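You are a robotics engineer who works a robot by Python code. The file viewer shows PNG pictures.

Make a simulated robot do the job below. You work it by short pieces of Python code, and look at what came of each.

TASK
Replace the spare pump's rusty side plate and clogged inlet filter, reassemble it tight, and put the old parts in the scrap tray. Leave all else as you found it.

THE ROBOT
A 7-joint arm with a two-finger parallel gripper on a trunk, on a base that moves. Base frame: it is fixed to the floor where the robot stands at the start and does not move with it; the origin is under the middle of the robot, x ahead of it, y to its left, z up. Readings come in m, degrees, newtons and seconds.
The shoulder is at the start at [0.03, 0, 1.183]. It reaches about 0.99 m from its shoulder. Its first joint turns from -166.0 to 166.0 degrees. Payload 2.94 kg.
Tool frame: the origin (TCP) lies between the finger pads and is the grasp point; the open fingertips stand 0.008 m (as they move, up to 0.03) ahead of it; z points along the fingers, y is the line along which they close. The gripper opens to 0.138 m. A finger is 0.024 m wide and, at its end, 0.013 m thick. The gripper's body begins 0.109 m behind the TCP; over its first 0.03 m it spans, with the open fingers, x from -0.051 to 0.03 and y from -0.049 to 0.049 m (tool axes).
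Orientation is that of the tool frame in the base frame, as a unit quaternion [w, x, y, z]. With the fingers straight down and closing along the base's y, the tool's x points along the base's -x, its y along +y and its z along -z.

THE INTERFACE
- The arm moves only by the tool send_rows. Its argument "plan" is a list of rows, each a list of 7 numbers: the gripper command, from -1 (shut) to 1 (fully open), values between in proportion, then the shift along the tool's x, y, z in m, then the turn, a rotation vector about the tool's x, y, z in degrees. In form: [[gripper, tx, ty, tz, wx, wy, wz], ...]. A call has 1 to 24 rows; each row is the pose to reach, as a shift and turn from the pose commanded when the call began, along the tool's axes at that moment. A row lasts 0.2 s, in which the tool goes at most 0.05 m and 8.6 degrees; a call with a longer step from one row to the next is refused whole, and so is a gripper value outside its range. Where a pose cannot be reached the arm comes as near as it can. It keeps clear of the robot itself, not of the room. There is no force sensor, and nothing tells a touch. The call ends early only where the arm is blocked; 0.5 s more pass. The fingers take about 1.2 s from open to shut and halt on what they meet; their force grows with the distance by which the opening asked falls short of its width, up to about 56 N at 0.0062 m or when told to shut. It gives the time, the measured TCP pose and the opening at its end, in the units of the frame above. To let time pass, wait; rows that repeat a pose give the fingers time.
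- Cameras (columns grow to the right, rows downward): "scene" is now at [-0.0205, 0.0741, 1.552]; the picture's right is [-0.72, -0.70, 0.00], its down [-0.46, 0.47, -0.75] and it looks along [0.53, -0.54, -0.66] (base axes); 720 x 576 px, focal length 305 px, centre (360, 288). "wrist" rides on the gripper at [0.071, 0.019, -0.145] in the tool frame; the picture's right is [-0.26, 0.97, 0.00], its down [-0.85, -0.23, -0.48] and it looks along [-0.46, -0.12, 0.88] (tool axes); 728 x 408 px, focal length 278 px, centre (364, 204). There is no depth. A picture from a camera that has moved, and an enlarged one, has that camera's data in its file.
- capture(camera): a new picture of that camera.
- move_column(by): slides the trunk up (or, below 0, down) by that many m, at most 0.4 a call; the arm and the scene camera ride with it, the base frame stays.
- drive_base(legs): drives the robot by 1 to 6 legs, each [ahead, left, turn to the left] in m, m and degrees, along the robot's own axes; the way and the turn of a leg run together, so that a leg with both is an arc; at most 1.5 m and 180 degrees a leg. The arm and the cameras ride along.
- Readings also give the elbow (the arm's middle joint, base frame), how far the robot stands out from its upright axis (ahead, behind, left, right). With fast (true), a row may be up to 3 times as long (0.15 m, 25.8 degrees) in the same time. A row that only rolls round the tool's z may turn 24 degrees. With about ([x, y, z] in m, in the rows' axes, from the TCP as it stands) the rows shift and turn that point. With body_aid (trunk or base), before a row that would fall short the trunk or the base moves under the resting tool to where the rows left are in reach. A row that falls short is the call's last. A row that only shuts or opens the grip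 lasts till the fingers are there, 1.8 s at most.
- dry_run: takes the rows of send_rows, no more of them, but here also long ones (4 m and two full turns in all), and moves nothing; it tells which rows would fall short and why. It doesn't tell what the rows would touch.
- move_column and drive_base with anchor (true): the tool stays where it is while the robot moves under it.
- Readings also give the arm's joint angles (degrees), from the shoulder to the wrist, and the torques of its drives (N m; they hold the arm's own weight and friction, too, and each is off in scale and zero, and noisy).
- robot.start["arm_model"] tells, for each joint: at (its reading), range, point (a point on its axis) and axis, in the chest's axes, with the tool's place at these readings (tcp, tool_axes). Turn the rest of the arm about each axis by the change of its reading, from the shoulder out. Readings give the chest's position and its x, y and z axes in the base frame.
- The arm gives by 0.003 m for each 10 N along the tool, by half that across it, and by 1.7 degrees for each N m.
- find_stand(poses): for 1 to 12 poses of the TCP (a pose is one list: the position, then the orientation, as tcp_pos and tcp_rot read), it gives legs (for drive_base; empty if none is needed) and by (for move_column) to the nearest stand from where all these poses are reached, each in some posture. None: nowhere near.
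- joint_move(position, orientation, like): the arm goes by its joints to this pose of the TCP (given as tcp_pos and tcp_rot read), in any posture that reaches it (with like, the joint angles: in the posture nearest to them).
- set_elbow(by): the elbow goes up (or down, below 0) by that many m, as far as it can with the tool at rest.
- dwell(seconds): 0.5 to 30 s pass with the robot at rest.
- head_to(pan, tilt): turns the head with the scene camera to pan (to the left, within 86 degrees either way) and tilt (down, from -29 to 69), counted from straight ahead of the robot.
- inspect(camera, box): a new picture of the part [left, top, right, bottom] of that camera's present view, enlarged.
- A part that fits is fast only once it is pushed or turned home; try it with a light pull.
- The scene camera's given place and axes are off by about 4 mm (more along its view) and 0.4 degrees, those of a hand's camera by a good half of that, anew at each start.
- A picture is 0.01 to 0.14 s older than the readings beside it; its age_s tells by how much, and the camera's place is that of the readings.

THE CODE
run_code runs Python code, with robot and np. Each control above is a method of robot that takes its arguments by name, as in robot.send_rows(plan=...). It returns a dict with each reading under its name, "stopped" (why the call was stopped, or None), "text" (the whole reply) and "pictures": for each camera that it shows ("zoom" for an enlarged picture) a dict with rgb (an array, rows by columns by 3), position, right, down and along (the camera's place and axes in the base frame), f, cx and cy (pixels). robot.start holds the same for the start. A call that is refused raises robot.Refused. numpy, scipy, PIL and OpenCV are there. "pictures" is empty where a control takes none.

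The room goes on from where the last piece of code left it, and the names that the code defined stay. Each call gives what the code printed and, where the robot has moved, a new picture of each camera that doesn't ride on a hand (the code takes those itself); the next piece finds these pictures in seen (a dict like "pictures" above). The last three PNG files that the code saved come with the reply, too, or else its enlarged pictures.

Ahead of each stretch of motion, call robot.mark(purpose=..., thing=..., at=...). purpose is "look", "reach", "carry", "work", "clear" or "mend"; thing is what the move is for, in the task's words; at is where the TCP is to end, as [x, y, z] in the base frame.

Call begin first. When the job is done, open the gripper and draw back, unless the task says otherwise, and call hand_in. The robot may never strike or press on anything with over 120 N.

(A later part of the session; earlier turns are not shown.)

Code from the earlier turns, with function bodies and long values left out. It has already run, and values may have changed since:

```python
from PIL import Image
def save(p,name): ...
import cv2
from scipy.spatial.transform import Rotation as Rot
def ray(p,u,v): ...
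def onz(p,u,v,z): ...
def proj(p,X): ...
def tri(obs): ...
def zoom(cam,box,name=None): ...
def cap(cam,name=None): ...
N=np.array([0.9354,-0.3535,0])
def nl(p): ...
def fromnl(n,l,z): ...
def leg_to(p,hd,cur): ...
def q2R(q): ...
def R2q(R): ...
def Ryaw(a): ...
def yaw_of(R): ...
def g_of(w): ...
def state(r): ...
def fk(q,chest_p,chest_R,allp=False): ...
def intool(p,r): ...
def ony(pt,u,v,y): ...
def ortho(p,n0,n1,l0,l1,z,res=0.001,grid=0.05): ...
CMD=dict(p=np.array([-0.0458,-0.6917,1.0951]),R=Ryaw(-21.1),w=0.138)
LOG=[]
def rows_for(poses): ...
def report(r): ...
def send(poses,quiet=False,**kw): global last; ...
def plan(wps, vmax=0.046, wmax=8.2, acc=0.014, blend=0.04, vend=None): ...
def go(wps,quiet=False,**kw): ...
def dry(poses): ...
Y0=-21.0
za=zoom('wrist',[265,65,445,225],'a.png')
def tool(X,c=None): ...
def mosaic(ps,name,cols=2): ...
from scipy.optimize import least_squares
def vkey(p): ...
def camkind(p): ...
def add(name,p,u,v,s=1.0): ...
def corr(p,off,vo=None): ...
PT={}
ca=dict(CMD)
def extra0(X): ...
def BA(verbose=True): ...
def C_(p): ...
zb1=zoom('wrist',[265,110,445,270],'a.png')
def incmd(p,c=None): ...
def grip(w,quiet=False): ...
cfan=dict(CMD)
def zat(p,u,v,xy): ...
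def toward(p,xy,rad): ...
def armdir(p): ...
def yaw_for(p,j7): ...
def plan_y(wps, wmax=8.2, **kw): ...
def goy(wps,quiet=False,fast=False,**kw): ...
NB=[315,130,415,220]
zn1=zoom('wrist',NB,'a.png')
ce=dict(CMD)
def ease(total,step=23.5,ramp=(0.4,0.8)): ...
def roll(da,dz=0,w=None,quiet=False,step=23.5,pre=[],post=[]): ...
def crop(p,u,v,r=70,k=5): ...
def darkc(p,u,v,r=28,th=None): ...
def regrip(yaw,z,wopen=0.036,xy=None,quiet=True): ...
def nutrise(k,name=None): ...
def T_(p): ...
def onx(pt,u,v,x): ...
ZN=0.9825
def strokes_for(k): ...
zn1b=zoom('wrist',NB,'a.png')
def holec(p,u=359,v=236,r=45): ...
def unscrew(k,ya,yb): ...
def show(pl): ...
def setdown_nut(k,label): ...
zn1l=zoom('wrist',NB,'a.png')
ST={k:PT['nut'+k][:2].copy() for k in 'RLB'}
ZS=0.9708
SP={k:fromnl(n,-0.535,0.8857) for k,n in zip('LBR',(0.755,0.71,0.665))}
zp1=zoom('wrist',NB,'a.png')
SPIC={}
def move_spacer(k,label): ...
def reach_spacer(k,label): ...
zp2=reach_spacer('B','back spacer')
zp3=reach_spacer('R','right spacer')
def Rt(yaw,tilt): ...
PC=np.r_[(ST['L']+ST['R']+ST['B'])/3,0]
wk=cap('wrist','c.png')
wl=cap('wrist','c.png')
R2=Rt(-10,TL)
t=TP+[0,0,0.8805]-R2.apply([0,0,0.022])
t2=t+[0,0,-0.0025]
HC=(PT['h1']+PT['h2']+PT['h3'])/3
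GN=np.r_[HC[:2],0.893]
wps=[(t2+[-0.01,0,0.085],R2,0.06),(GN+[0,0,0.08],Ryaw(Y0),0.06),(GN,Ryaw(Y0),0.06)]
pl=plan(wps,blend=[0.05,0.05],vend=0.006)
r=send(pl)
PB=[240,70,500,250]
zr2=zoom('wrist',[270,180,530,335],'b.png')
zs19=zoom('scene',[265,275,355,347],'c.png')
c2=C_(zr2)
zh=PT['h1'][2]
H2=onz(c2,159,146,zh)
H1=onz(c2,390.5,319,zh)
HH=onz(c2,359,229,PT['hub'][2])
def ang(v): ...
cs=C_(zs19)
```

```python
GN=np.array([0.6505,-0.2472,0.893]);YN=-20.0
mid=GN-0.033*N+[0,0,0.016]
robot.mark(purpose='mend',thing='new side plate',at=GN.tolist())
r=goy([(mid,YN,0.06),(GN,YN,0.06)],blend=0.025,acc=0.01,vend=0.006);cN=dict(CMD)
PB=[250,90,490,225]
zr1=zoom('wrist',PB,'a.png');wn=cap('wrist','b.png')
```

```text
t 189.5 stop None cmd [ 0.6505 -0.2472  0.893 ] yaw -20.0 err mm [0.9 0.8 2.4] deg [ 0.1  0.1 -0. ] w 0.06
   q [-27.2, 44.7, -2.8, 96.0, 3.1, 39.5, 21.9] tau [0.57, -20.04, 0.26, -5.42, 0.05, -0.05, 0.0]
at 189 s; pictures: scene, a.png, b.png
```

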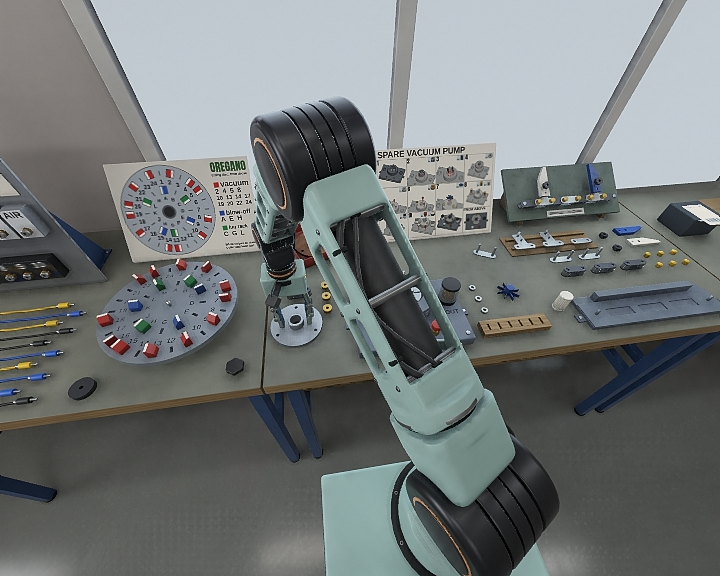

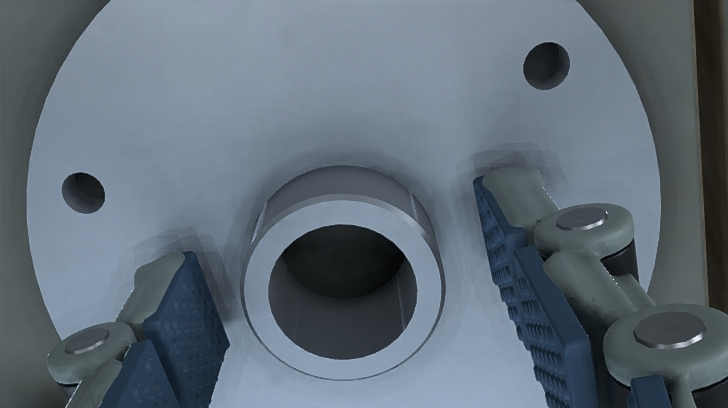

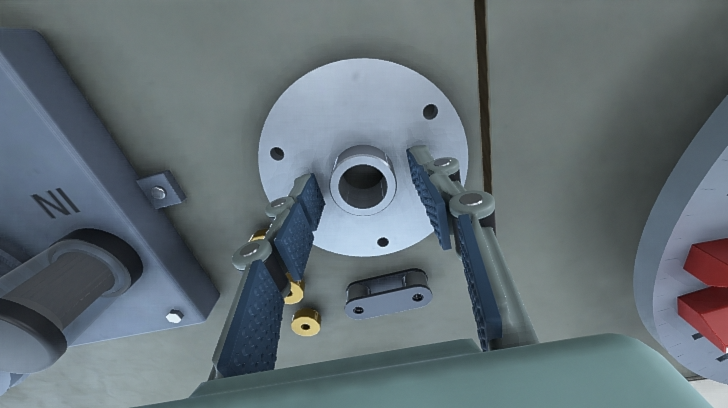

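```python
def mkWT(pairs):
    ts=[incmd(C_(p),c) for p,c in pairs]
    M=Rot.from_matrix([np.array([t['right'],t['down'],t['along']]).T for t in ts]).mean().as_matrix()
    print(np.array([t['position'] for t in ts]))
    return dict(position=np.mean([t['position'] for t in ts],0),right=M[:,0],down=M[:,1],along=M[:,2])
def cm(xy,z,yaw): return dict(p=np.r_[xy,z],R=Ryaw(yaw))
WT=mkWT([(za,ca),(zb1,cfan),(zn1,ce),(zn1b,cm([0.6018,-0.5577],ZN,-214.91)),(zn1l,cm([0.5385,-0.4794],ZN,-210.34)),(zp1,cm(ST['L'],ZS,Y0)),(zp2,cm(ST['B'],ZS,Y0)),(zp3,cm(ST['R'],ZS,Y0))]);print(WT)
def plate_in_tool(obs):
    # obs: {hole:(pic,u,v)}; fits x,y,z,rot of the 0.1 m triangle, level in the tool frame
    A=dict(B=180,L=60,R=-60)
    def pos(x,k): a=np.radians(A[k]+x[3]);return np.array([x[0]+0.058*np.cos(a),x[1]+0.058*np.sin(a),x[2]])
    f=lambda x:np.concatenate([proj(T_(p),pos(x,k))-[u,v] for k,(p,u,v) in obs.items()])
    s=least_squares(f,[0,0,0.03,0],x_scale=[.001,.001,.001,1]);return s.x,np.round(s.fun,1)
zr1b=zoom('wrist',[340,215,420,260])
def fitdark(p,u,v,r,frac=0.6):
    im=p['rgb'][v-r:v+r,u-r:u+r].astype(float).sum(2);ring=np.median(np.r_[im[0],im[-1],im[:,0],im[:,-1]])
    m=(im<frac*ring).astype(np.uint8);m=cv2.morphologyEx(m,cv2.MORPH_CLOSE,np.ones((3,3)))
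    cs,_=cv2.findContours(m,cv2.RETR_EXTERNAL,cv2.CHAIN_APPROX_NONE);c=max(cs,key=cv2.contourArea);(x,y),ax,_=cv2.fitEllipse(cv2.convexHull(c))
    return x+u-r+.5,y+v-r+.5
def holes(p,pb):
    return dict(L=(p,*fitdark(p,547,66,36,0.75)),R=(p,*fitdark(p,83,193,32,0.75)),B=(pb,*fitdark(pb,392,248,80,0.75)))
o=holes(zr1,zr1b);print({k:v[1:] for k,v in o.items()});print(plate_in_tool(o))
print('studs in tool at the spacer grasps',[onz(T_(p),u,v,ZS-0.9537) for p,u,v in ((zp1,354,244),(zp2,353,244),(zp3,345,249))])
save(zr1b,'a.png')
```

```text
[[ 0.0694  0.0204 -0.1412]
 [ 0.0705  0.0189 -0.1415]
 [ 0.0706  0.0192 -0.1406]
 [ 0.0703  0.0194 -0.1405]
 [ 0.0711  0.0196 -0.1407]
 [ 0.0692  0.0192 -0.1411]
 [ 0.0693  0.0198 -0.141 ]
 [ 0.0691  0.0208 -0.1402]]
{'position': array([ 0.0699,  0.0197, -0.1409]), 'right': array([-0.2605,  0.9655,  0.0024]), 'down': array([-0.8475, -0.2275, -0.4795]), 'along': array([-0.4624, -0.1269,  0.8775])}
{'L': (546.5874862670898, 66.03683853149414), 'R': (83.50385284423828, 192.97786712646484), 'B': (391.73475646972656, 246.49630737304688)}
(array([-0.0002, -0.0002,  0.0335, -0.1823]), array([ 0.3,  0.2, -0.3,  0.3, -0. , -0.2]))
studs in tool at the spacer grasps [array([ 0.0008, -0.0002,  0.0171]), array([ 0.0008, -0.0003,  0.0171]), array([ 0.0003, -0.0016,  0.0171])]
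at 189 s; pictures: a.png
```

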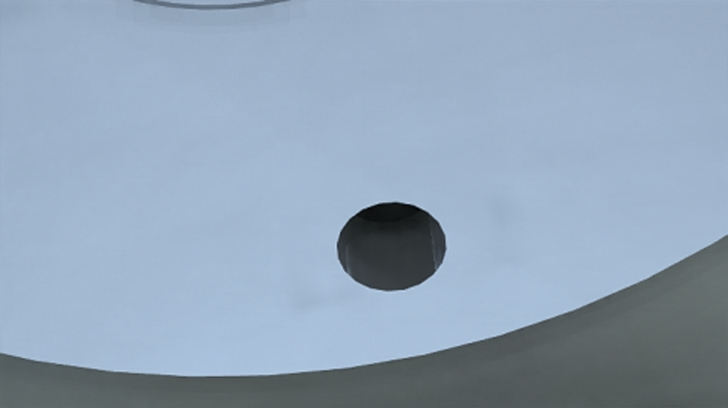

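```python
ST={k:0.5*(PT['nut'+k][:2]+PT['stud'+k][:2]) for k in 'RLB'};PC=np.r_[(ST['L']+ST['R']+ST['B'])/3,0];print(ST,PC)
HV=PC+[0,0,1.028]
robot.mark(purpose='carry',thing='new side plate',at=(PC+[0,0,0.971]).tolist())
r=grip(0)
zr3=zoom('wrist',PB);zr3b=zoom('wrist',[340,215,420,260]);x,e=plate_in_tool(holes(zr3,zr3b));print(x,e)
r=goy([(GN+[0,0,0.145],YN,0),(HV,Y0,0)],blend=0.07,acc=0.01,vend=0.008)
zr4=zoom('wrist',PB,'a.png');zr4b=zoom('wrist',[340,215,420,260]);wo=cap('wrist','b.png');zs20=zoom('scene',[370,258,450,322],'c.png')
try: print(plate_in_tool(holes(zr4,zr4b)))
except Exception as e: print(e)
```

```text
{'R': array([ 0.5024, -0.5734]), 'L': array([ 0.5387, -0.4795]), 'B': array([ 0.602 , -0.5579])} [ 0.5477 -0.5369  0.    ]
t 191.0 stop None cmd [ 0.6505 -0.2472  0.893 ] yaw -20.0 err mm [1.  0.5 2.4] deg [ 0.1 -0.  -0. ] w 0.0418
   q [-27.2, 44.7, -2.8, 96.0, 3.1, 39.4, 21.9] tau [-0.03, -17.8, -0.25, -5.63, -0.14, 0.18, 0.22]
[-0.0001  0.0003  0.0335 -0.1827] [ 0.2  0.1 -0.2  0.2 -0.  -0.1]
t 194.4 stop None cmd [ 0.5477 -0.5369  1.028 ] yaw -21.0 err mm [ 1.3  0.8 -1.4] deg [ 0.1  0.3 -0.2] w 0.0415
   q [3.4, 27.5, -8.1, 100.7, 4.6, 52.2, -13.6] tau [0.23, -19.12, -0.14, -8.02, 0.01, -0.07, 0.07]
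(array([-0.0001,  0.0003,  0.0334, -0.17  ]), array([ 0.3,  0.2, -0.3,  0.3, -0. , -0.2]))
at 194 s; pictures: scene, a.png, b.png, c.png
```

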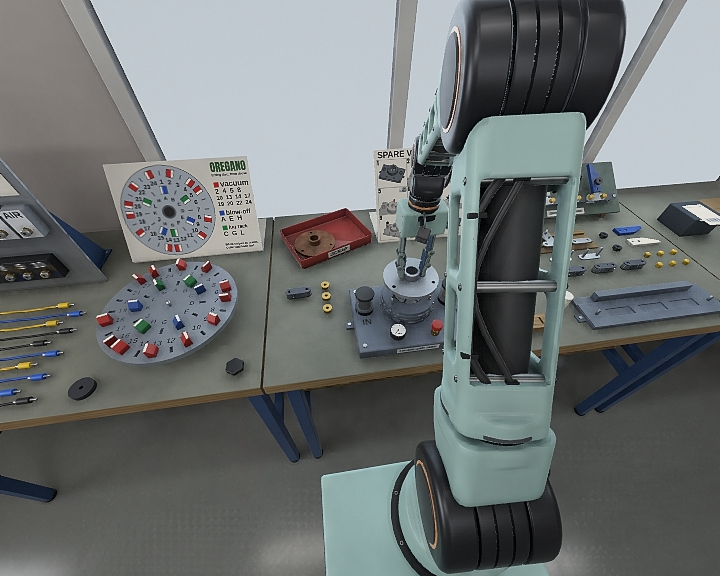

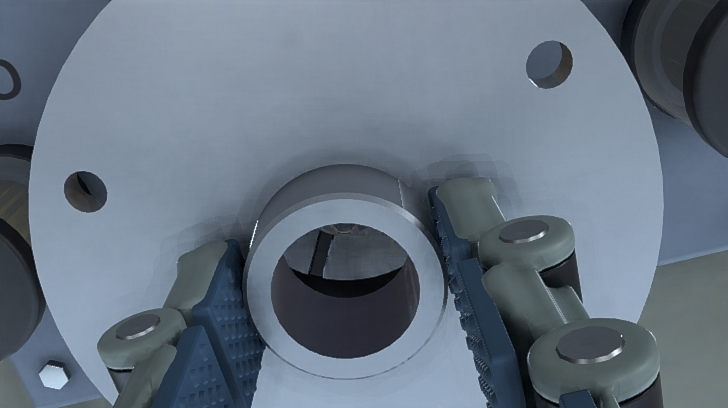

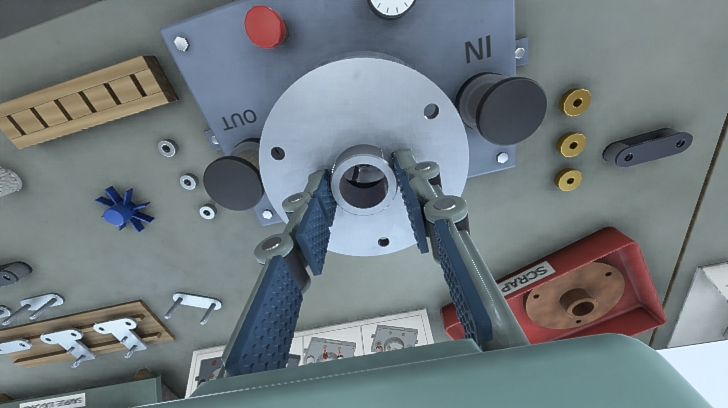

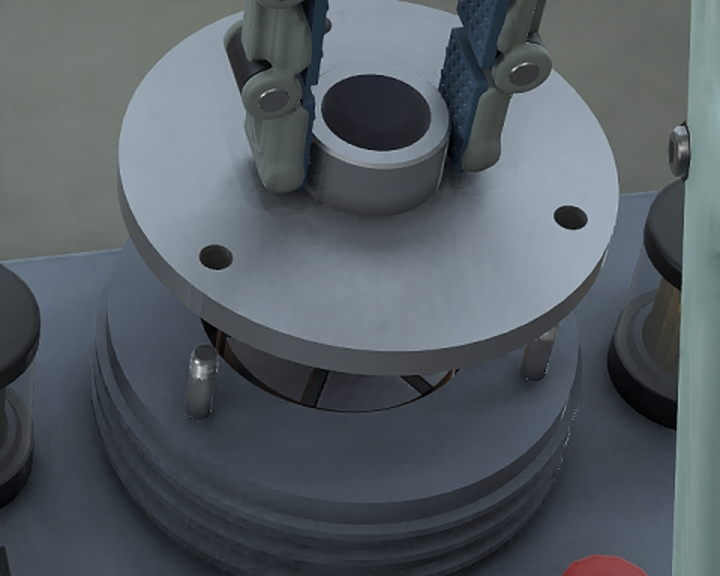

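```python
r=goy([(PC+[0,0,0.999],-21.2,0)],acc=0.006)
zL=zoom('wrist',[411,96,451,126]);zR=zoom('wrist',[258,138,298,168]);zB=zoom('wrist',[364,227,404,257]);zr5=zoom('wrist',PB)
mosaic([zL,zR,zB,zr5],'a.png');zs21=zoom('scene',[370,258,450,322],'c.png')
```

```text
t 195.6 stop None cmd [ 0.5477 -0.5369  0.999 ] yaw -21.2 err mm [ 1.4  0.8 -1. ] deg [0.  0.2 0.2] w 0.0415
   q [2.4, 30.2, -9.5, 102.0, 6.3, 48.5, -14.9] tau [0.89, -19.38, -0.09, -7.14, 0.05, 0.03, 0.05]
at 196 s; pictures: scene, a.png, c.png
```

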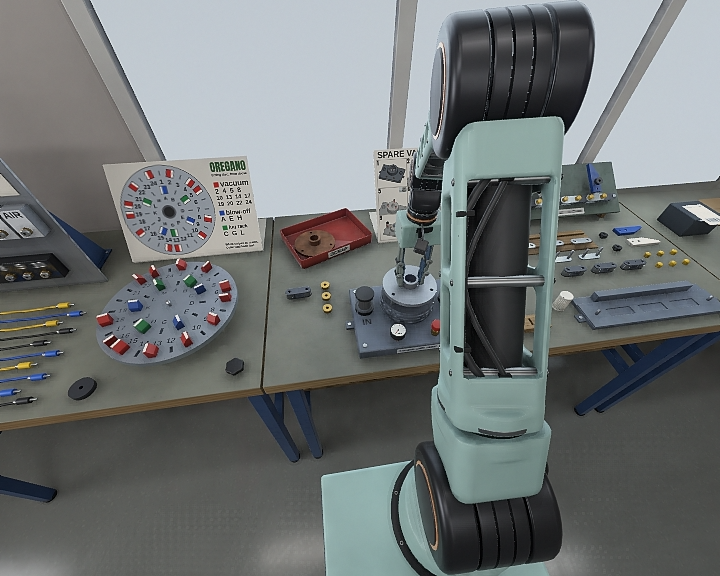

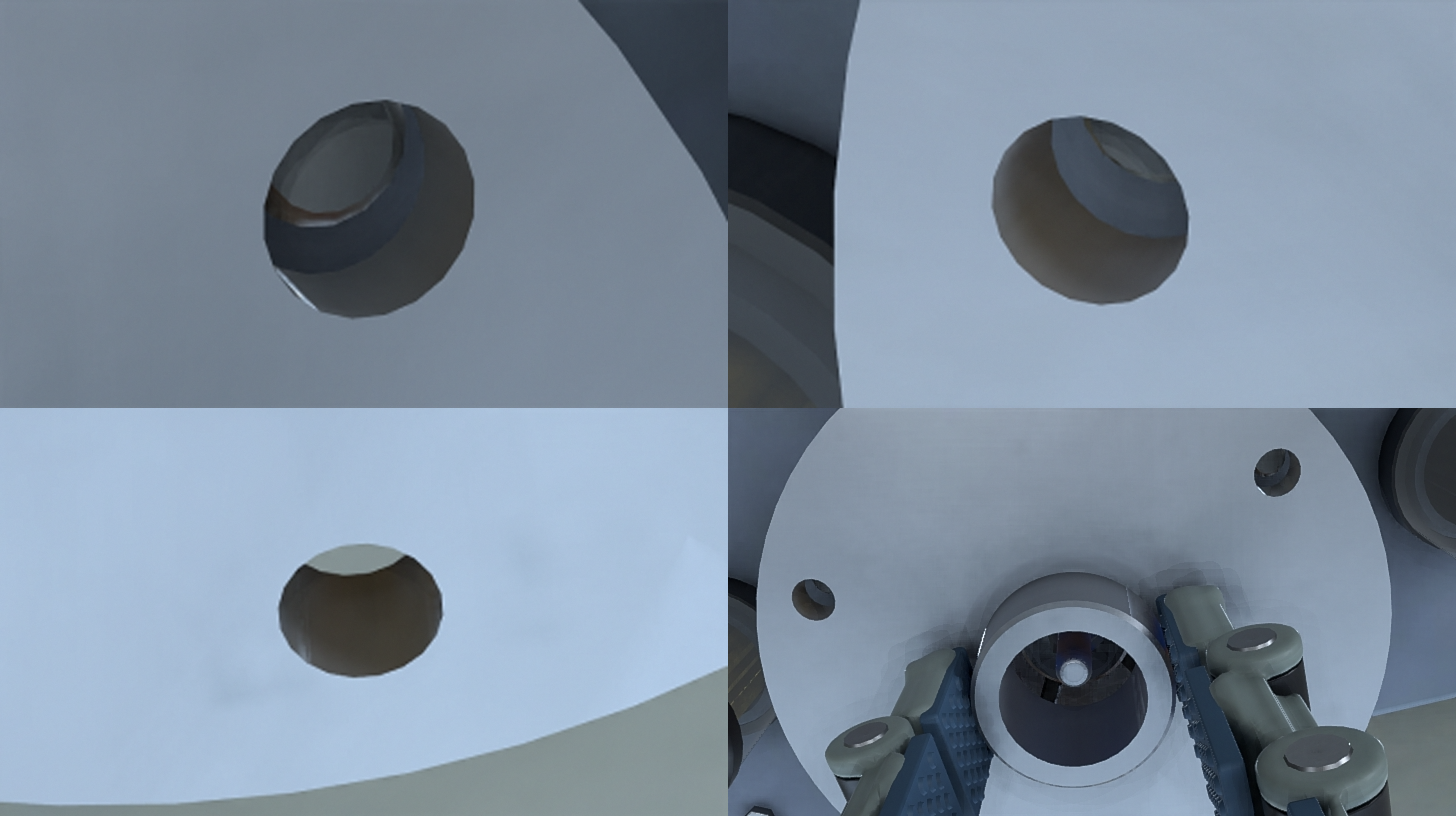

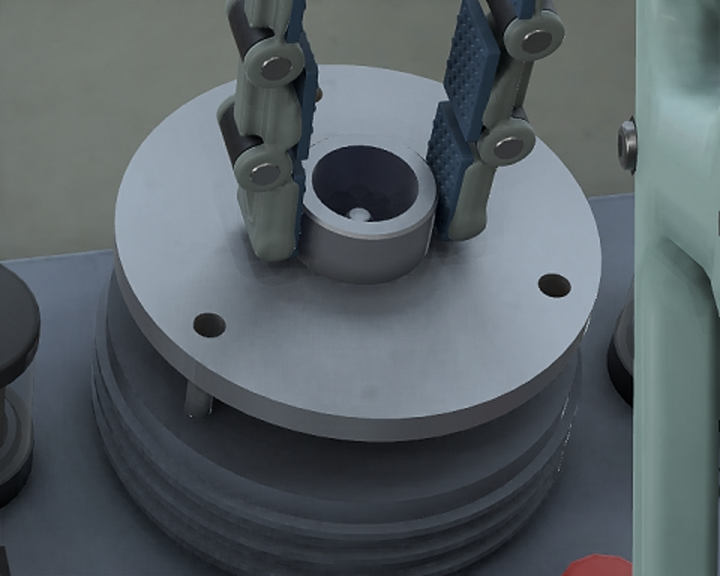

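```python
def circ(p,c,r,col,im=None,M=None):
    im=p['rgb'].copy() if im is None else im;a=np.linspace(0,2*np.pi,60)
    X=np.array(c)+r*np.c_[np.cos(a),np.sin(a),0*a];uv=proj(p,X)-0.5
    cv2.polylines(im,[(uv*16).astype(np.int32)],True,col,1,cv2.LINE_AA,4);return im
ims=[]
for p,(u,v) in ((zL,(369,209)),(zR,(362.5,210))):
    t_=T_(p);c=onz(t_,u,v,0.0334);print(c)
    im=circ(t_,c,0.0047,(255,0,0));im=circ(t_,c+[0,0,0.008],0.0047,(255,255,0),im);im=circ(t_,np.r_[c[:2],0.0443],0.0028,(0,255,0),im);im=circ(t_,np.r_[c[:2],0.0455],0.004,(0,255,0),im);ims.append(im)
mosaic(ims,'a.png')
print('shaft in tool',onz(T_(zr5),346,265,0.998-0.9726))
cs=C_(zs21)
hl=[onz(cs,*fitdark(zs21,u,v,26),0.998-0.0334) for u,v in ((209,325),(554,286))];print(hl,[onz(cs,u,v,0.9537) for u,v in ((205,352),(547,314))])
```

```text
[0.0292 0.0504 0.0334]
[ 0.0289 -0.0499  0.0334]
shaft in tool [0.0011 0.0007 0.0254]
[array([ 0.539 , -0.4802,  0.9646]), array([ 0.5033, -0.5743,  0.9646])] [array([ 0.5387, -0.4797,  0.9537]), array([ 0.5025, -0.5734,  0.9537])]
at 196 s; pictures: a.png
```

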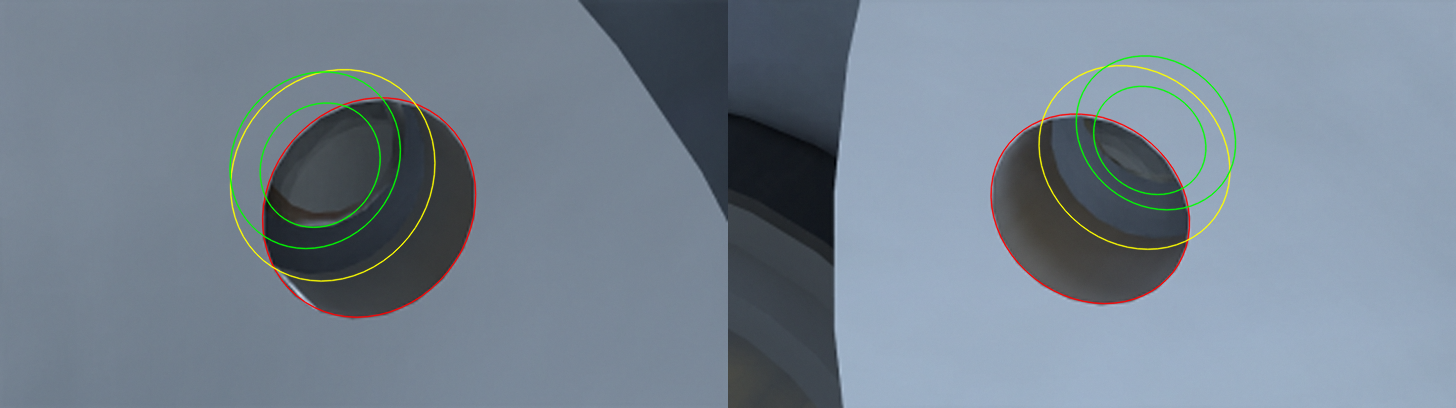

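```python
def errz(r): return r['tcp_pos'][2]-CMD['p'][2]
d=CMD['R'].apply([0.001,0.00045,0]);p0=CMD['p']+d
robot.mark(purpose='work',thing='new side plate',at=[p0[0],p0[1],0.971])
r=send([(p0+[0,0,dz],CMD['R'],0) for dz in (0,-0.002,-0.005,-0.008)])
if errz(r)<0.002:
    r=go([(np.r_[p0[:2],0.9705],CMD['R'],0)],acc=0.005)
zr6=zoom('wrist',PB,'a.png');zs22=zoom('scene',[370,258,450,322],'c.png')
```

```text
t 196.7 stop None cmd [ 0.5469 -0.5361  0.991 ] yaw -21.2 err mm [ 0.6  0.1 -1.3] deg [0.  0.2 0.2] w 0.0415
   q [2.4, 30.8, -9.4, 102.6, 6.4, 47.3, -14.9] tau [0.76, -19.43, -0.12, -7.3, 0.05, -0.06, 0.06]
t 197.9 stop None cmd [ 0.5469 -0.5361  0.9705] yaw -21.2 err mm [ 0.6 -0.7  1. ] deg [0.  0.1 0.2] w 0.0415
   q [2.8, 32.6, -9.0, 103.1, 6.8, 44.9, -15.3] tau [-0.29, -17.18, 0.02, -6.73, 0.03, -0.13, 0.13]
at 198 s; pictures: scene, a.png, c.png
```

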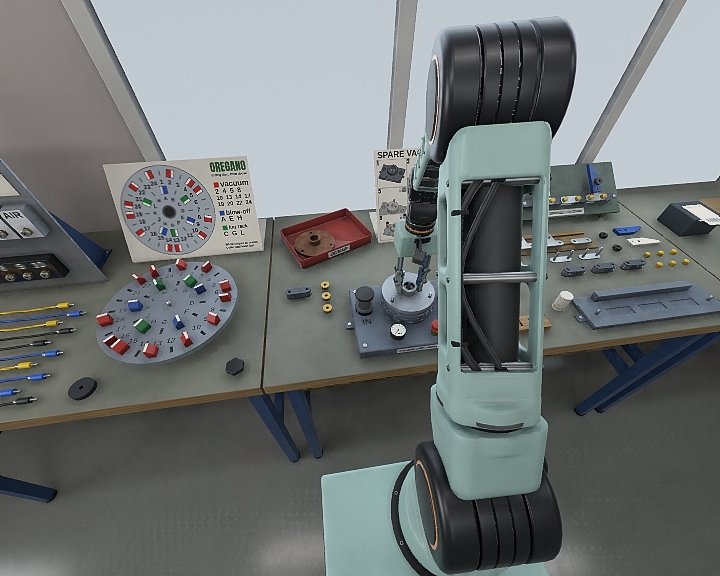

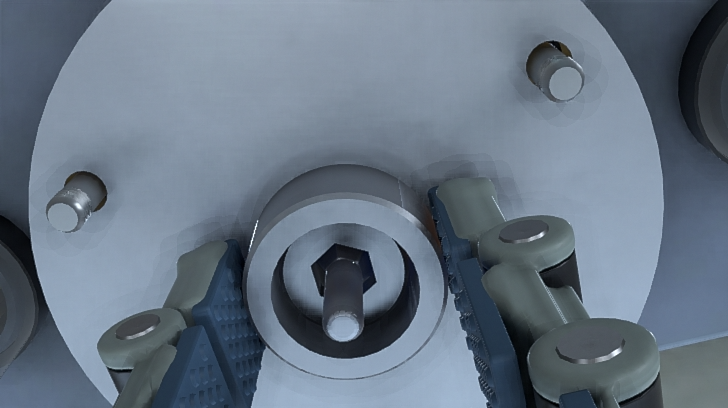

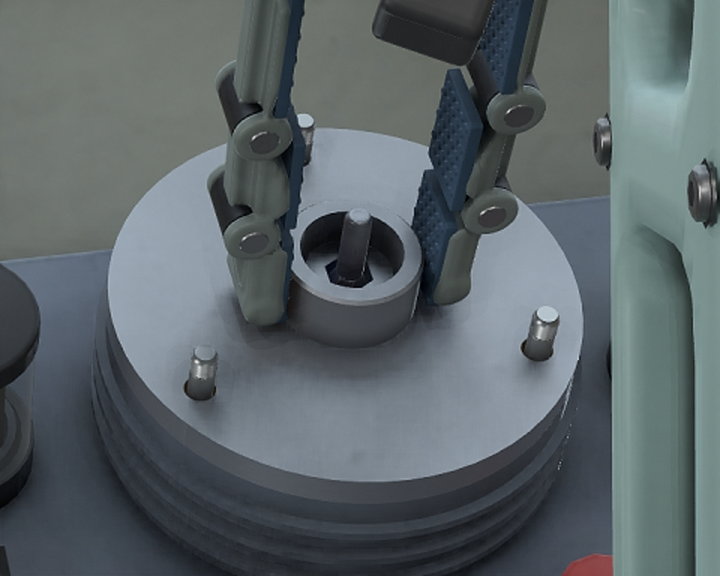

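```python
p0=CMD['p'].copy()
r=send([(p0+[0,0,-0.002],CMD['R'],0),(p0+[0,0,-0.004],CMD['R'],0)])
robot.mark(purpose='clear',thing='new side plate',at=(p0+[0,0,0.06]).tolist())
r=send([(p0+[0,0,0.001],CMD['R'],0),(p0+[0,0,0.001],CMD['R'],0.056)],quiet=True)
def pick_spacer(k,label,up,w0):
    G=SP[k].copy();G[2]=0.8845
    robot.mark(purpose='reach',thing=label,at=G.tolist())
    r=goy([(np.r_[CMD['p'][:2],up],Y0,w0),(G+[0,0,0.14],Y0,0.036),(G,Y0,0.034)],blend=[0.03,0.06],vend=0.006)
    return zoom('wrist',NB)
a=pick_spacer('R','right spacer',1.04,0.056);save(a,'a.png');zs23=zoom('scene',[370,258,450,322],'c.png')
```

```text
t 198.5 stop None cmd [ 0.5469 -0.5361  0.9665] yaw -21.2 err mm [ 0.6 -0.6  5. ] deg [-0.1  0.   0.1] w 0.0419
   q [2.8, 32.7, -9.0, 103.1, 6.8, 44.8, -15.3] tau [1.26, -13.42, 0.49, -3.99, 0.17, -0.01, -0.06]
t 202.5 stop None cmd [ 0.4329 -0.7355  0.8845] yaw -21.0 err mm [0.1 0.4 0.3] deg [-0.2  0.3  0. ] w 0.0344
   q [28.0, 48.4, -9.3, 91.1, 10.1, 41.3, -42.0] tau [0.41, -20.47, -0.25, -5.99, 0.02, -0.04, -0.04]
at 203 s; pictures: scene, a.png, c.png
```

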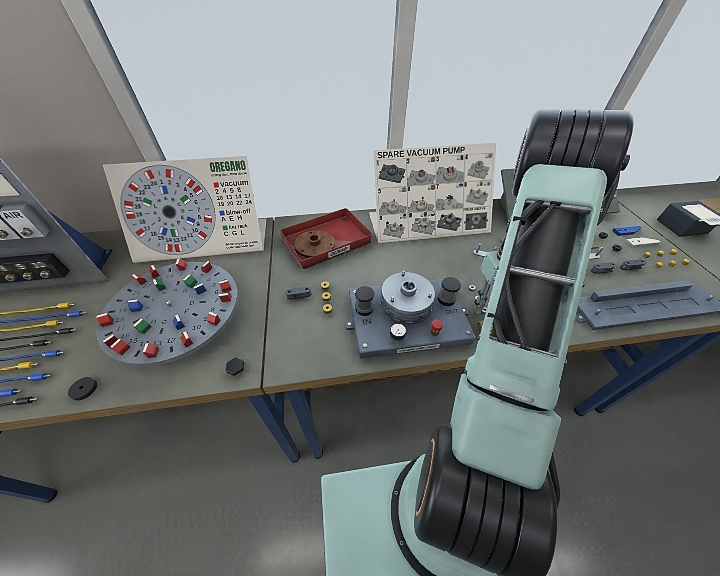

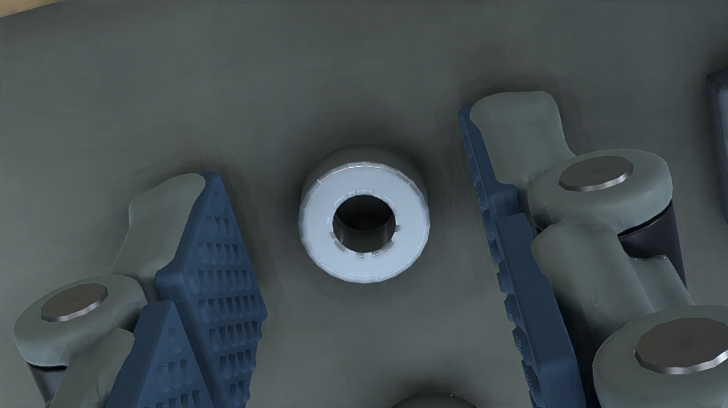

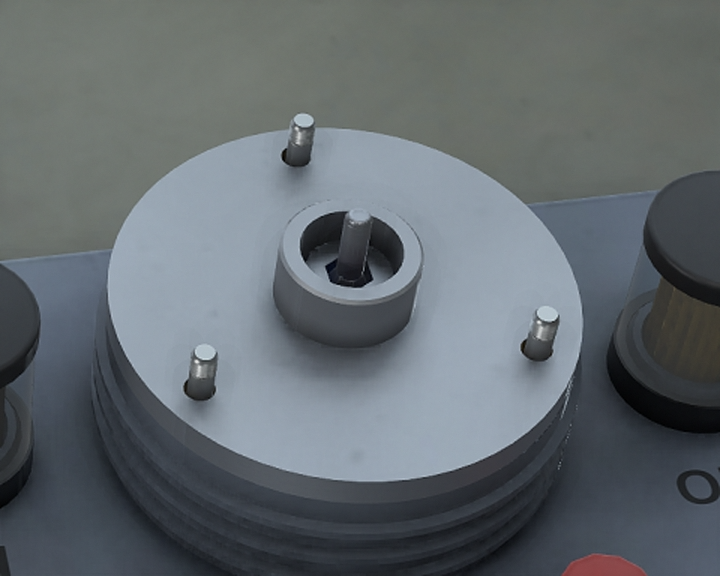

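```python
ZB=[345,160,381,200]
def spacer_hover(k,label,off=(0,0)):
    H=np.r_[ST[k]+np.array(off),0.9887]
    robot.mark(purpose='carry',thing=label,at=np.r_[ST[k],ZS].tolist())
    r=grip(0,True);p0=CMD['p'].copy()
    r=goy([(p0+[0,0,0.15],Y0,0),(H+[0,0,0.045],Y0,0),(H,Y0,0)],blend=[0.06,0.03],vend=0.006)
    return zoom('wrist',NB),zoom('wrist',ZB)
def overlay(p,uv,ztop,h,rb,gap,name='b.png'):
    t_=T_(p);c=onz(t_,*uv,ztop);print('centre in tool',c)
    im=circ(t_,c,rb,(255,0,0));im=circ(t_,c+[0,0,h],rb,(255,255,0),im);im=circ(t_,c+[0,0,h+gap],0.003,(0,255,0),im);im=circ(t_,c+[0,0,h+gap+0.001],0.004,(0,255,0),im)
    Image.fromarray(np.hstack([p['rgb'],im])).save(name);return c
a,b=spacer_hover('R','right spacer');save(a,'a.png');save(b,'b.png');zs24=zoom('scene',[405,265,455,305],'c.png')
```

```text
t 206.4 stop None cmd [ 0.5024 -0.5734  0.9887] yaw -21.0 err mm [ 1.4  0.9 -1.6] deg [0.  0.1 0.1] w 0.0004
   q [8.1, 29.0, -10.3, 106.2, 7.0, 45.3, -22.3] tau [1.19, -16.81, -0.3, -6.04, -0.02, -0.03, 0.01]
at 206 s; pictures: scene, a.png, b.png, c.png
```

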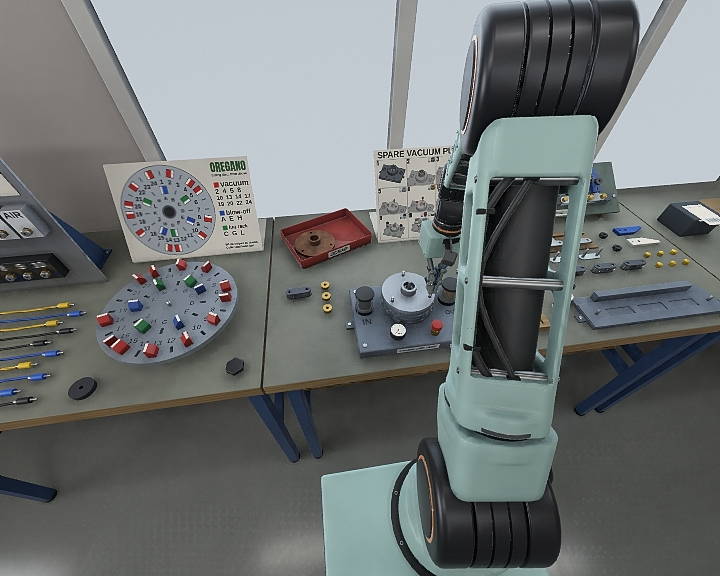

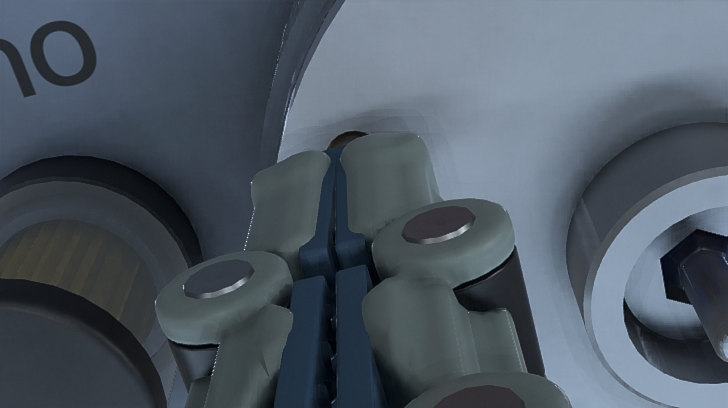

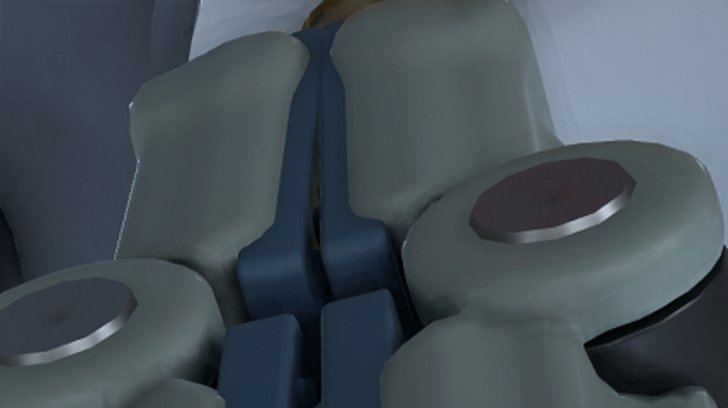

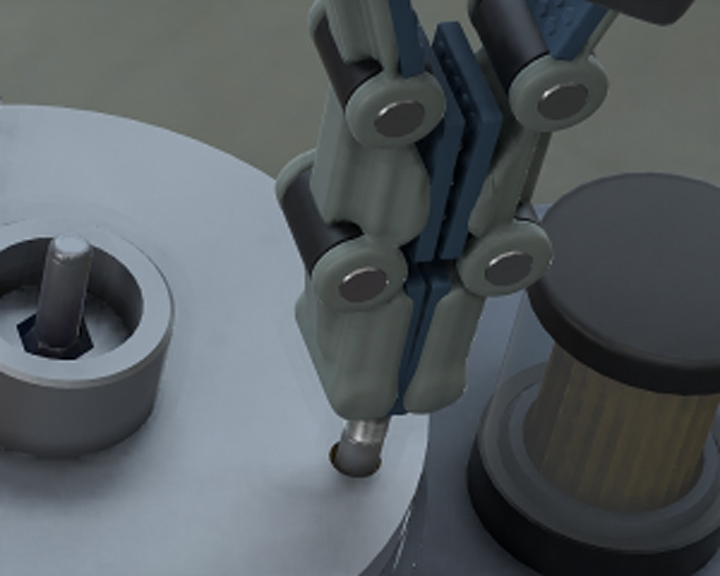

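```python
for c,rr in LOG[-4:]: print(rr['t'],rr['tcp_pos'],rr['grip_width'],rr['joint torques'])
wq=cap('wrist','a.png');z=zoom('wrist',[20,80,300,280],'b.png')
```

```text
199.2 [0.5468, -0.5368, 0.9714] 0.0558 [0.47, -17.06, 0.27, -6.0, 0.06, 0.01, 0.04]
202.5 [0.433, -0.7351, 0.8848] 0.0344 [0.41, -20.47, -0.25, -5.99, 0.02, -0.04, -0.04]
203.5 [0.4314, -0.7349, 0.8838] 0.0004 [1.32, -19.8, 0.29, -6.44, 0.08, -0.1, -0.06]
206.4 [0.5038, -0.5725, 0.9871] 0.0004 [1.19, -16.81, -0.3, -6.04, -0.02, -0.03, 0.01]
at 206 s; pictures: a.png, b.png
```

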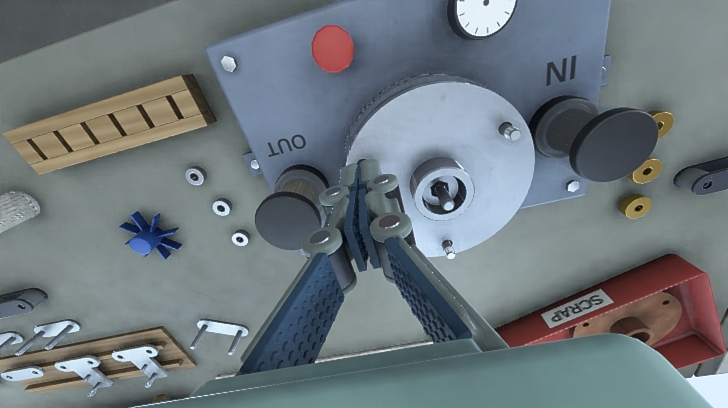

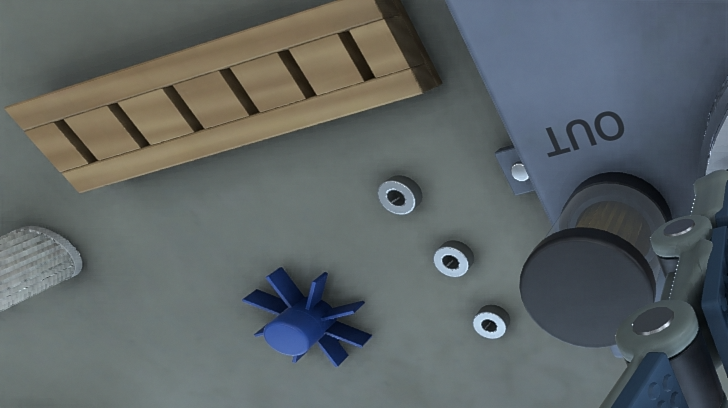

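```python
zq=z;c2=C_(zq)
for k,(u,v) in dict(R=(397,197),B=(452,261),L=(489.5,325)).items():
    X=onz(c2,u,v,0.861);print(k,X,nl(X),'placed',nl(SP[k]))
print('tab',onz(c2,519,172,PT['tabO'][2]),PT['tabO'])
z2=zoom('wrist',[170,160,270,255],'a.png')
for k in 'RBL':
    p=SPIC[k][2];print(k,p['position'])
```

```text
R [ 0.4325 -0.7411  0.861 ] [ 0.6666 -0.5403  0.861 ] placed [ 0.665 -0.535  0.884]
B [ 0.4741 -0.7479  0.861 ] [ 0.7079 -0.532   0.861 ] placed [ 0.71   -0.535   0.8845]
L [ 0.5153 -0.7638  0.861 ] [ 0.752  -0.5323  0.861 ] placed [ 0.755  -0.535   0.8857]
tab [ 0.4598 -0.6799  0.8617] [ 0.4604 -0.6793  0.8617]
R [ 0.3739 -0.6909  1.0279]
B [ 0.4156 -0.7059  1.029 ]
L [ 0.4572 -0.7209  1.0317]
at 206 s; pictures: a.png
```

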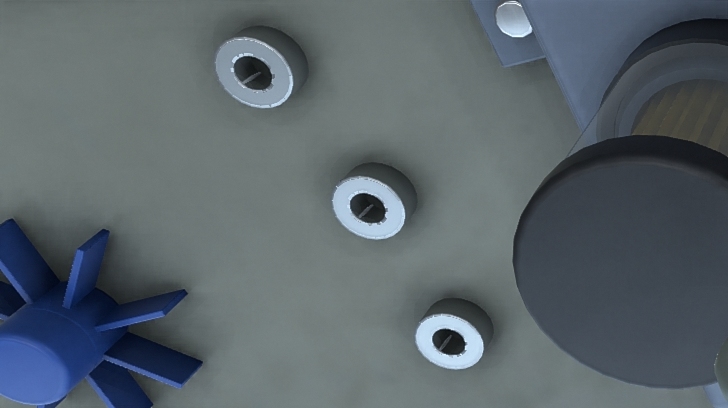

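```python
zq3_=z2
for k,p,u,v,sg in [('sBb',SPIC['B'][2],357,219,2),('sLb',SPIC['L'][2],357,213,2),('sBb',zq3_,368,208,1.5),('sLb',zq3_,449,342,1.5),('sBb',wk,124.5,164,0.7),('sBb',wl,143,115,0.7),('sBb',wo,187.5,182.5,0.7),('sLb',wo,207,212.5,0.7),
   ('tabO',zq3_,512,19,2),('tabO',zq,519,172,1.2),('studL',wq,516,135,0.7),('shaft',wq,448,206.5,0.7),('boltBL',wq,572.5,187,0.7),('boltFR',wq,227.5,64,0.7),('boltBL',wo,502,159,0.7),('boltFR',wo,180.5,44,0.7),('boltBR',wo,267,215,0.7)]: add(k,p,u,v,sg)
s=BA(['sBb','sLb','tabO','nutLb','nutRb','h1','studL'])
XR=onz(C_(zq3_),253,73,PT['sBb'][2]);print(XR,nl(XR),nl(PT['sBb']),nl(PT['sLb']))
```

```text
cost 61.79390283254943 n 557
s [ 0.9 -1.  -4.6] [0.17 0.32 0.15] sd [1.5 1.9 1.7] [0.13 0.11 0.08]
w [ 0.3 -0.5  5.1] [-0.23 -0.02 -0.19] sd [0.3 0.6 1. ] [0.07 0.05 0.06]
h1 [ 0.6388 -0.2517  0.8606] sd [0.5 0.6 1.2] res [0.1 0.3 1.  0.8 0.5 0.4]
nutLb [ 0.6566 -0.3425  0.8646] sd [0.8 0.5 1.6] res [0.4 0.4 0.5]
nutRb [ 0.7405 -0.3761  0.8657] sd [0.5 0.6 1.4] res [0.6 1.  0.3]
sBb [ 0.4748 -0.7497  0.8584] sd [0.5 0.9 1.6] res [0.2 0.5 0.5 0.2 0.1]
sLb [ 0.5164 -0.7643  0.8594] sd [0.6 1.1 1.9] res [0.3 0.3 0.2]
studL [ 0.5387 -0.4794  0.9535] sd [0.4 0.3 1.2] res [0.2 0.3 0.7 0.9 0.7]
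tabO [ 0.4605 -0.6793  0.8612] sd [0.4 0.4 1.2] res [0.8 1.  0.7 0.5 0.5 0.4]
[ 0.4331 -0.7426  0.8584] [ 0.6676 -0.5416  0.8584] [ 0.7091 -0.5335  0.8584] [ 0.7532 -0.5324  0.8594]
at 206 s; pictures: none, as the robot has not moved
```

```python
ZT=0.8505;ZSP=0.880
SP['R']=np.r_[XR[:2],ZSP];SP['B']=np.r_[PT['sBb'][:2]*0.5+SP['B'][:2]*0.5,ZSP];SP['L']=np.r_[PT['sLb'][:2]*0.5+SP['L'][:2]*0.5,ZSP]
def pick_spacer(k,label,purpose='reach',up=1.03):
    G=SP[k]
    robot.mark(purpose=purpose,thing=label,at=G.tolist())
    r=goy([(np.r_[CMD['p'][:2],up],Y0,max(CMD['w'],0.015)),(G+[0,0,0.145],Y0,0.034),(G,Y0,0.034)],blend=[0.03,0.06],vend=0.006)
    return zoom('wrist',NB)
a=pick_spacer('R','right spacer','mend');save(a,'a.png')
h=fitdark(a,358,235,48,0.6);print(h,onz(T_(a),*h,ZSP-0.8585))
```

```text
t 209.2 stop None cmd [ 0.4331 -0.7426  0.88  ] yaw -21.0 err mm [ 2.1  0.3 -1.3] deg [0.2 0.2 0. ] w 0.0339
   q [28.6, 50.0, -9.3, 88.8, 10.6, 42.4, -42.8] tau [1.04, -18.97, 0.25, -5.4, 0.12, -0.32, 0.04]
(349.5472831726074, 227.80961990356445) [ 0.0014 -0.0007  0.0215]
at 209 s; pictures: scene, a.png
```

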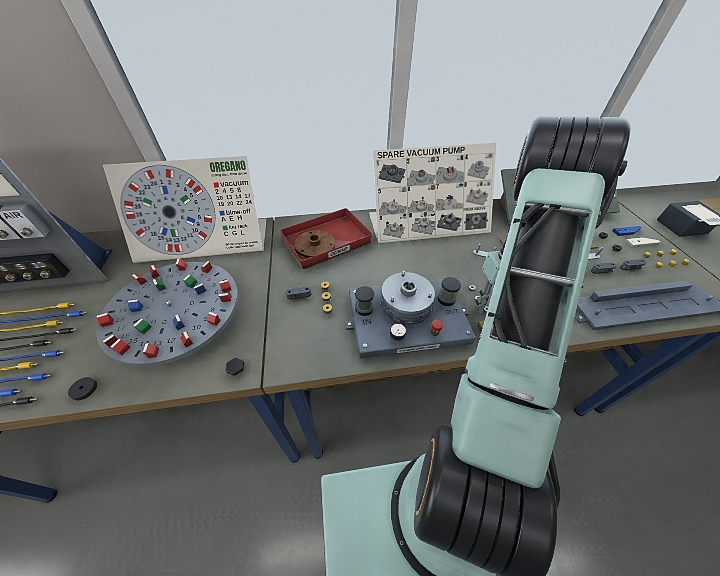

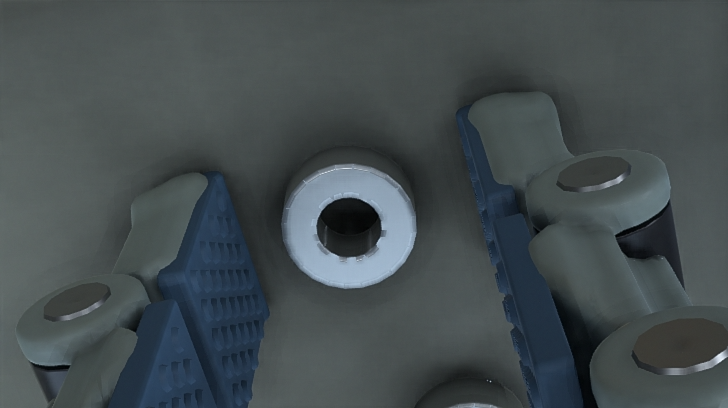

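```python
ZSP=0.8808
ZH=0.9535+(ZSP-ZT)+0.003;ZSD=0.9377+(ZSP-ZT)
def spacer_hover(k,label,off=(0,0)):
    H=np.r_[ST[k]+np.array(off),ZH]
    robot.mark(purpose='carry',thing=label,at=np.r_[ST[k],ZSD].tolist())
    p0=np.r_[CMD['p'][:2],ZSP]
    r=send([(p0,CMD['R'],0.03),(p0,CMD['R'],0)] if abs(CMD['p'][2]-ZSP)>1e-4 else [(p0,CMD['R'],0)])
    assert 0.016<r['grip_width']<0.023
    r=goy([(p0+[0,0,0.15],Y0,0),(H+[0,0,0.045],Y0,0),(H,Y0,0)],blend=[0.06,0.03],vend=0.006)
    return zoom('wrist',NB),zoom('wrist',ZB)
a,b=spacer_hover('R','right spacer');save(a,'a.png');save(b,'b.png');zs24=zoom('scene',[405,265,455,305],'c.png')
```

```text
t 210.2 stop None cmd [ 0.4331 -0.7426  0.8808] yaw -21.0 err mm [ 1.8  0.5 -2.4] deg [0.  0.1 0. ] w 0.0191
   q [28.6, 49.9, -9.3, 89.1, 10.6, 42.1, -42.8] tau [1.15, -20.2, -0.36, -6.08, -0.01, 0.09, 0.01]
t 213.2 stop None cmd [ 0.5024 -0.5734  0.9868] yaw -21.0 err mm [ 0.7  0.8 -1.3] deg [0.  0.1 0. ] w 0.0191
   q [9.6, 29.0, -8.5, 106.4, 5.9, 45.2, -21.4] tau [1.21, -16.44, 0.16, -6.03, 0.08, -0.05, 0.02]
at 213 s; pictures: scene, a.png, b.png, c.png
```

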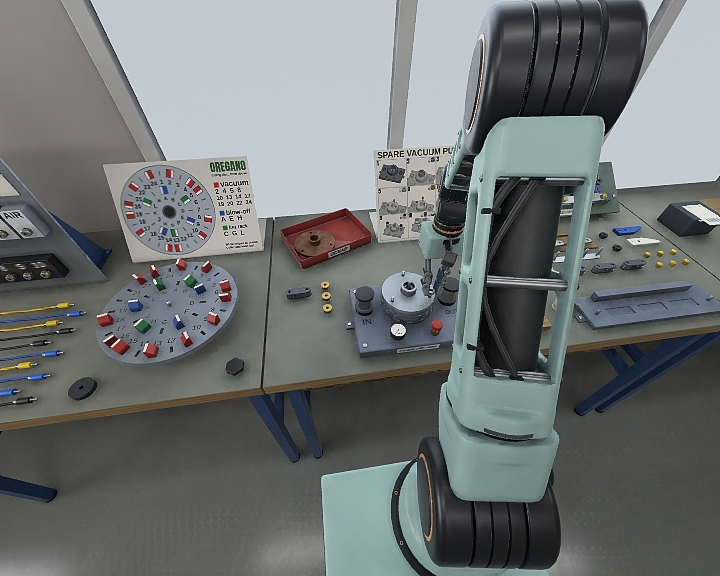

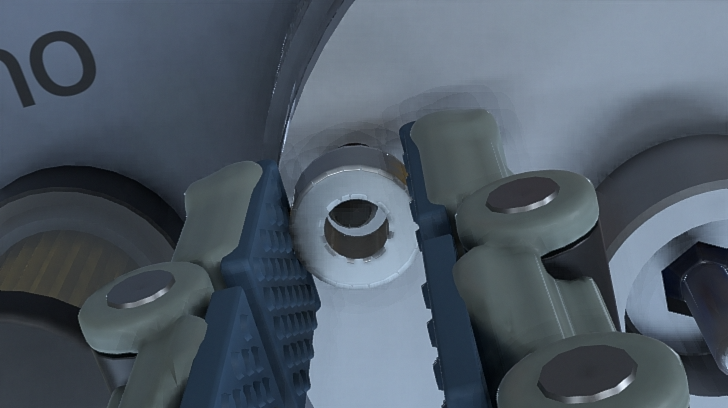

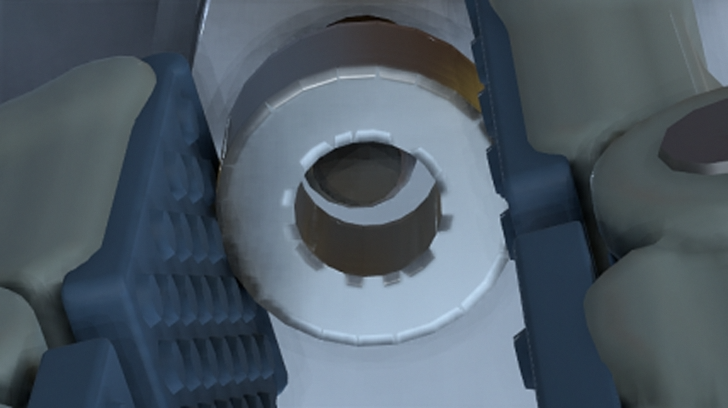

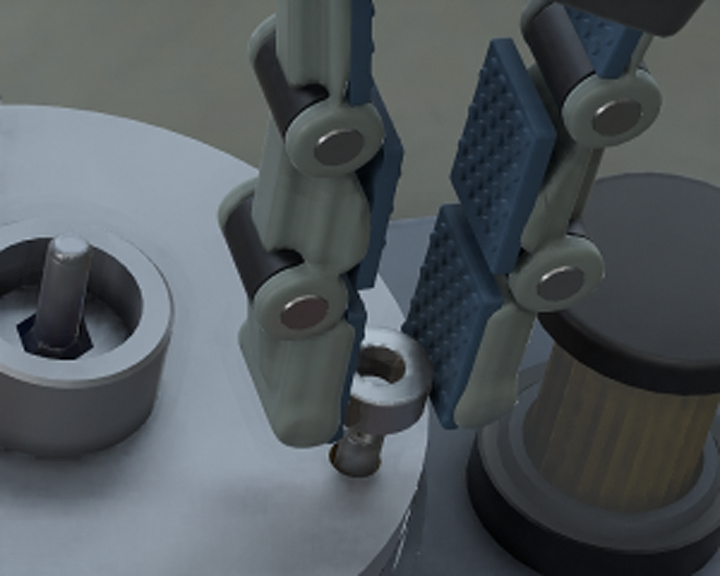

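```python
c=overlay(b,(367,209),0.0215,0.008,0.0046,0.003)
```

```text
centre in tool [0.001  0.0002 0.0215]
at 213 s; pictures: b.png
```

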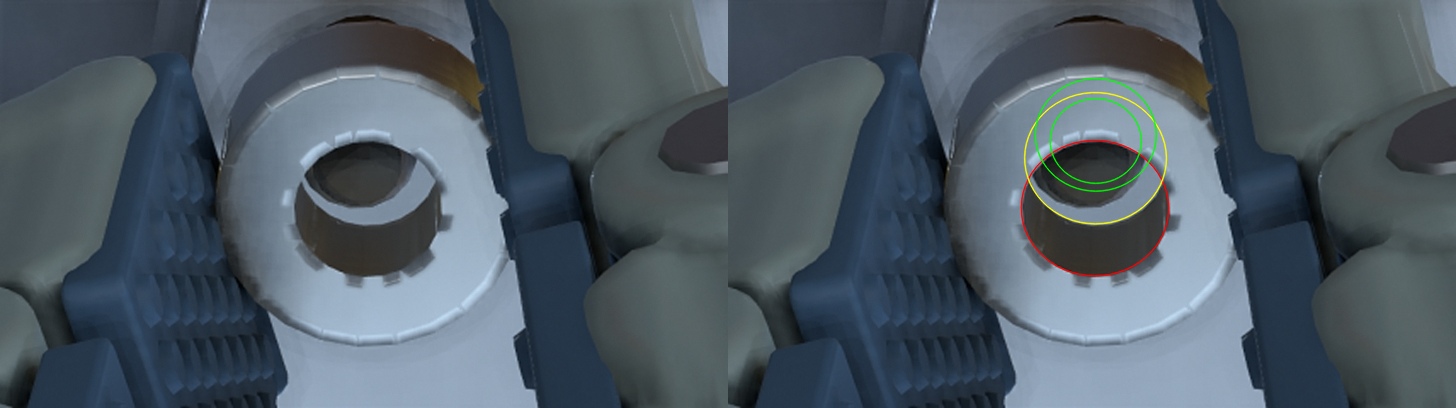

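```python
def offset_from(p,seen_uv,pred_uv,z):
    d=onz(T_(p),*seen_uv,z)-onz(T_(p),*pred_uv,z);print('offset in tool mm',d*1000);return CMD['R'].apply(d)
def seat_spacer(d,label):
    p0=CMD['p']+d
    r=send([(p0+[0,0,dz],CMD['R'],0) for dz in (0,-0.002,-0.005,-0.008)],quiet=True)
    if errz(r)>0.002: report(r);print('blocked');return None
    r=go([(np.r_[p0[:2],ZSD+0.0005],CMD['R'],0)],acc=0.005)
    a=zoom('wrist',NB)
    robot.mark(purpose='clear',thing=label,at=np.r_[p0[:2],1.03].tolist())
    r=grip(0.034,True);return a,zoom('wrist',NB)
d=offset_from(b,(358,207),(368,191),0.0335)
res=seat_spacer(d,'right spacer');mosaic(res,'a.png');dR=d
zs24=zoom('scene',[405,265,455,305],'c.png')
```

```text
offset in tool mm [-0.9496 -0.9516  0.    ]
t 215.2 stop None cmd [ 0.5029 -0.5746  0.9685] yaw -21.0 err mm [-2.1  0.5  0.4] deg [0.  0.1 0. ] w 0.0191
   q [8.5, 31.2, -10.0, 106.6, 7.7, 43.0, -23.0] tau [1.39, -16.83, 0.07, -5.87, -0.01, -0.01, -0.03]
at 216 s; pictures: scene, a.png, c.png
```

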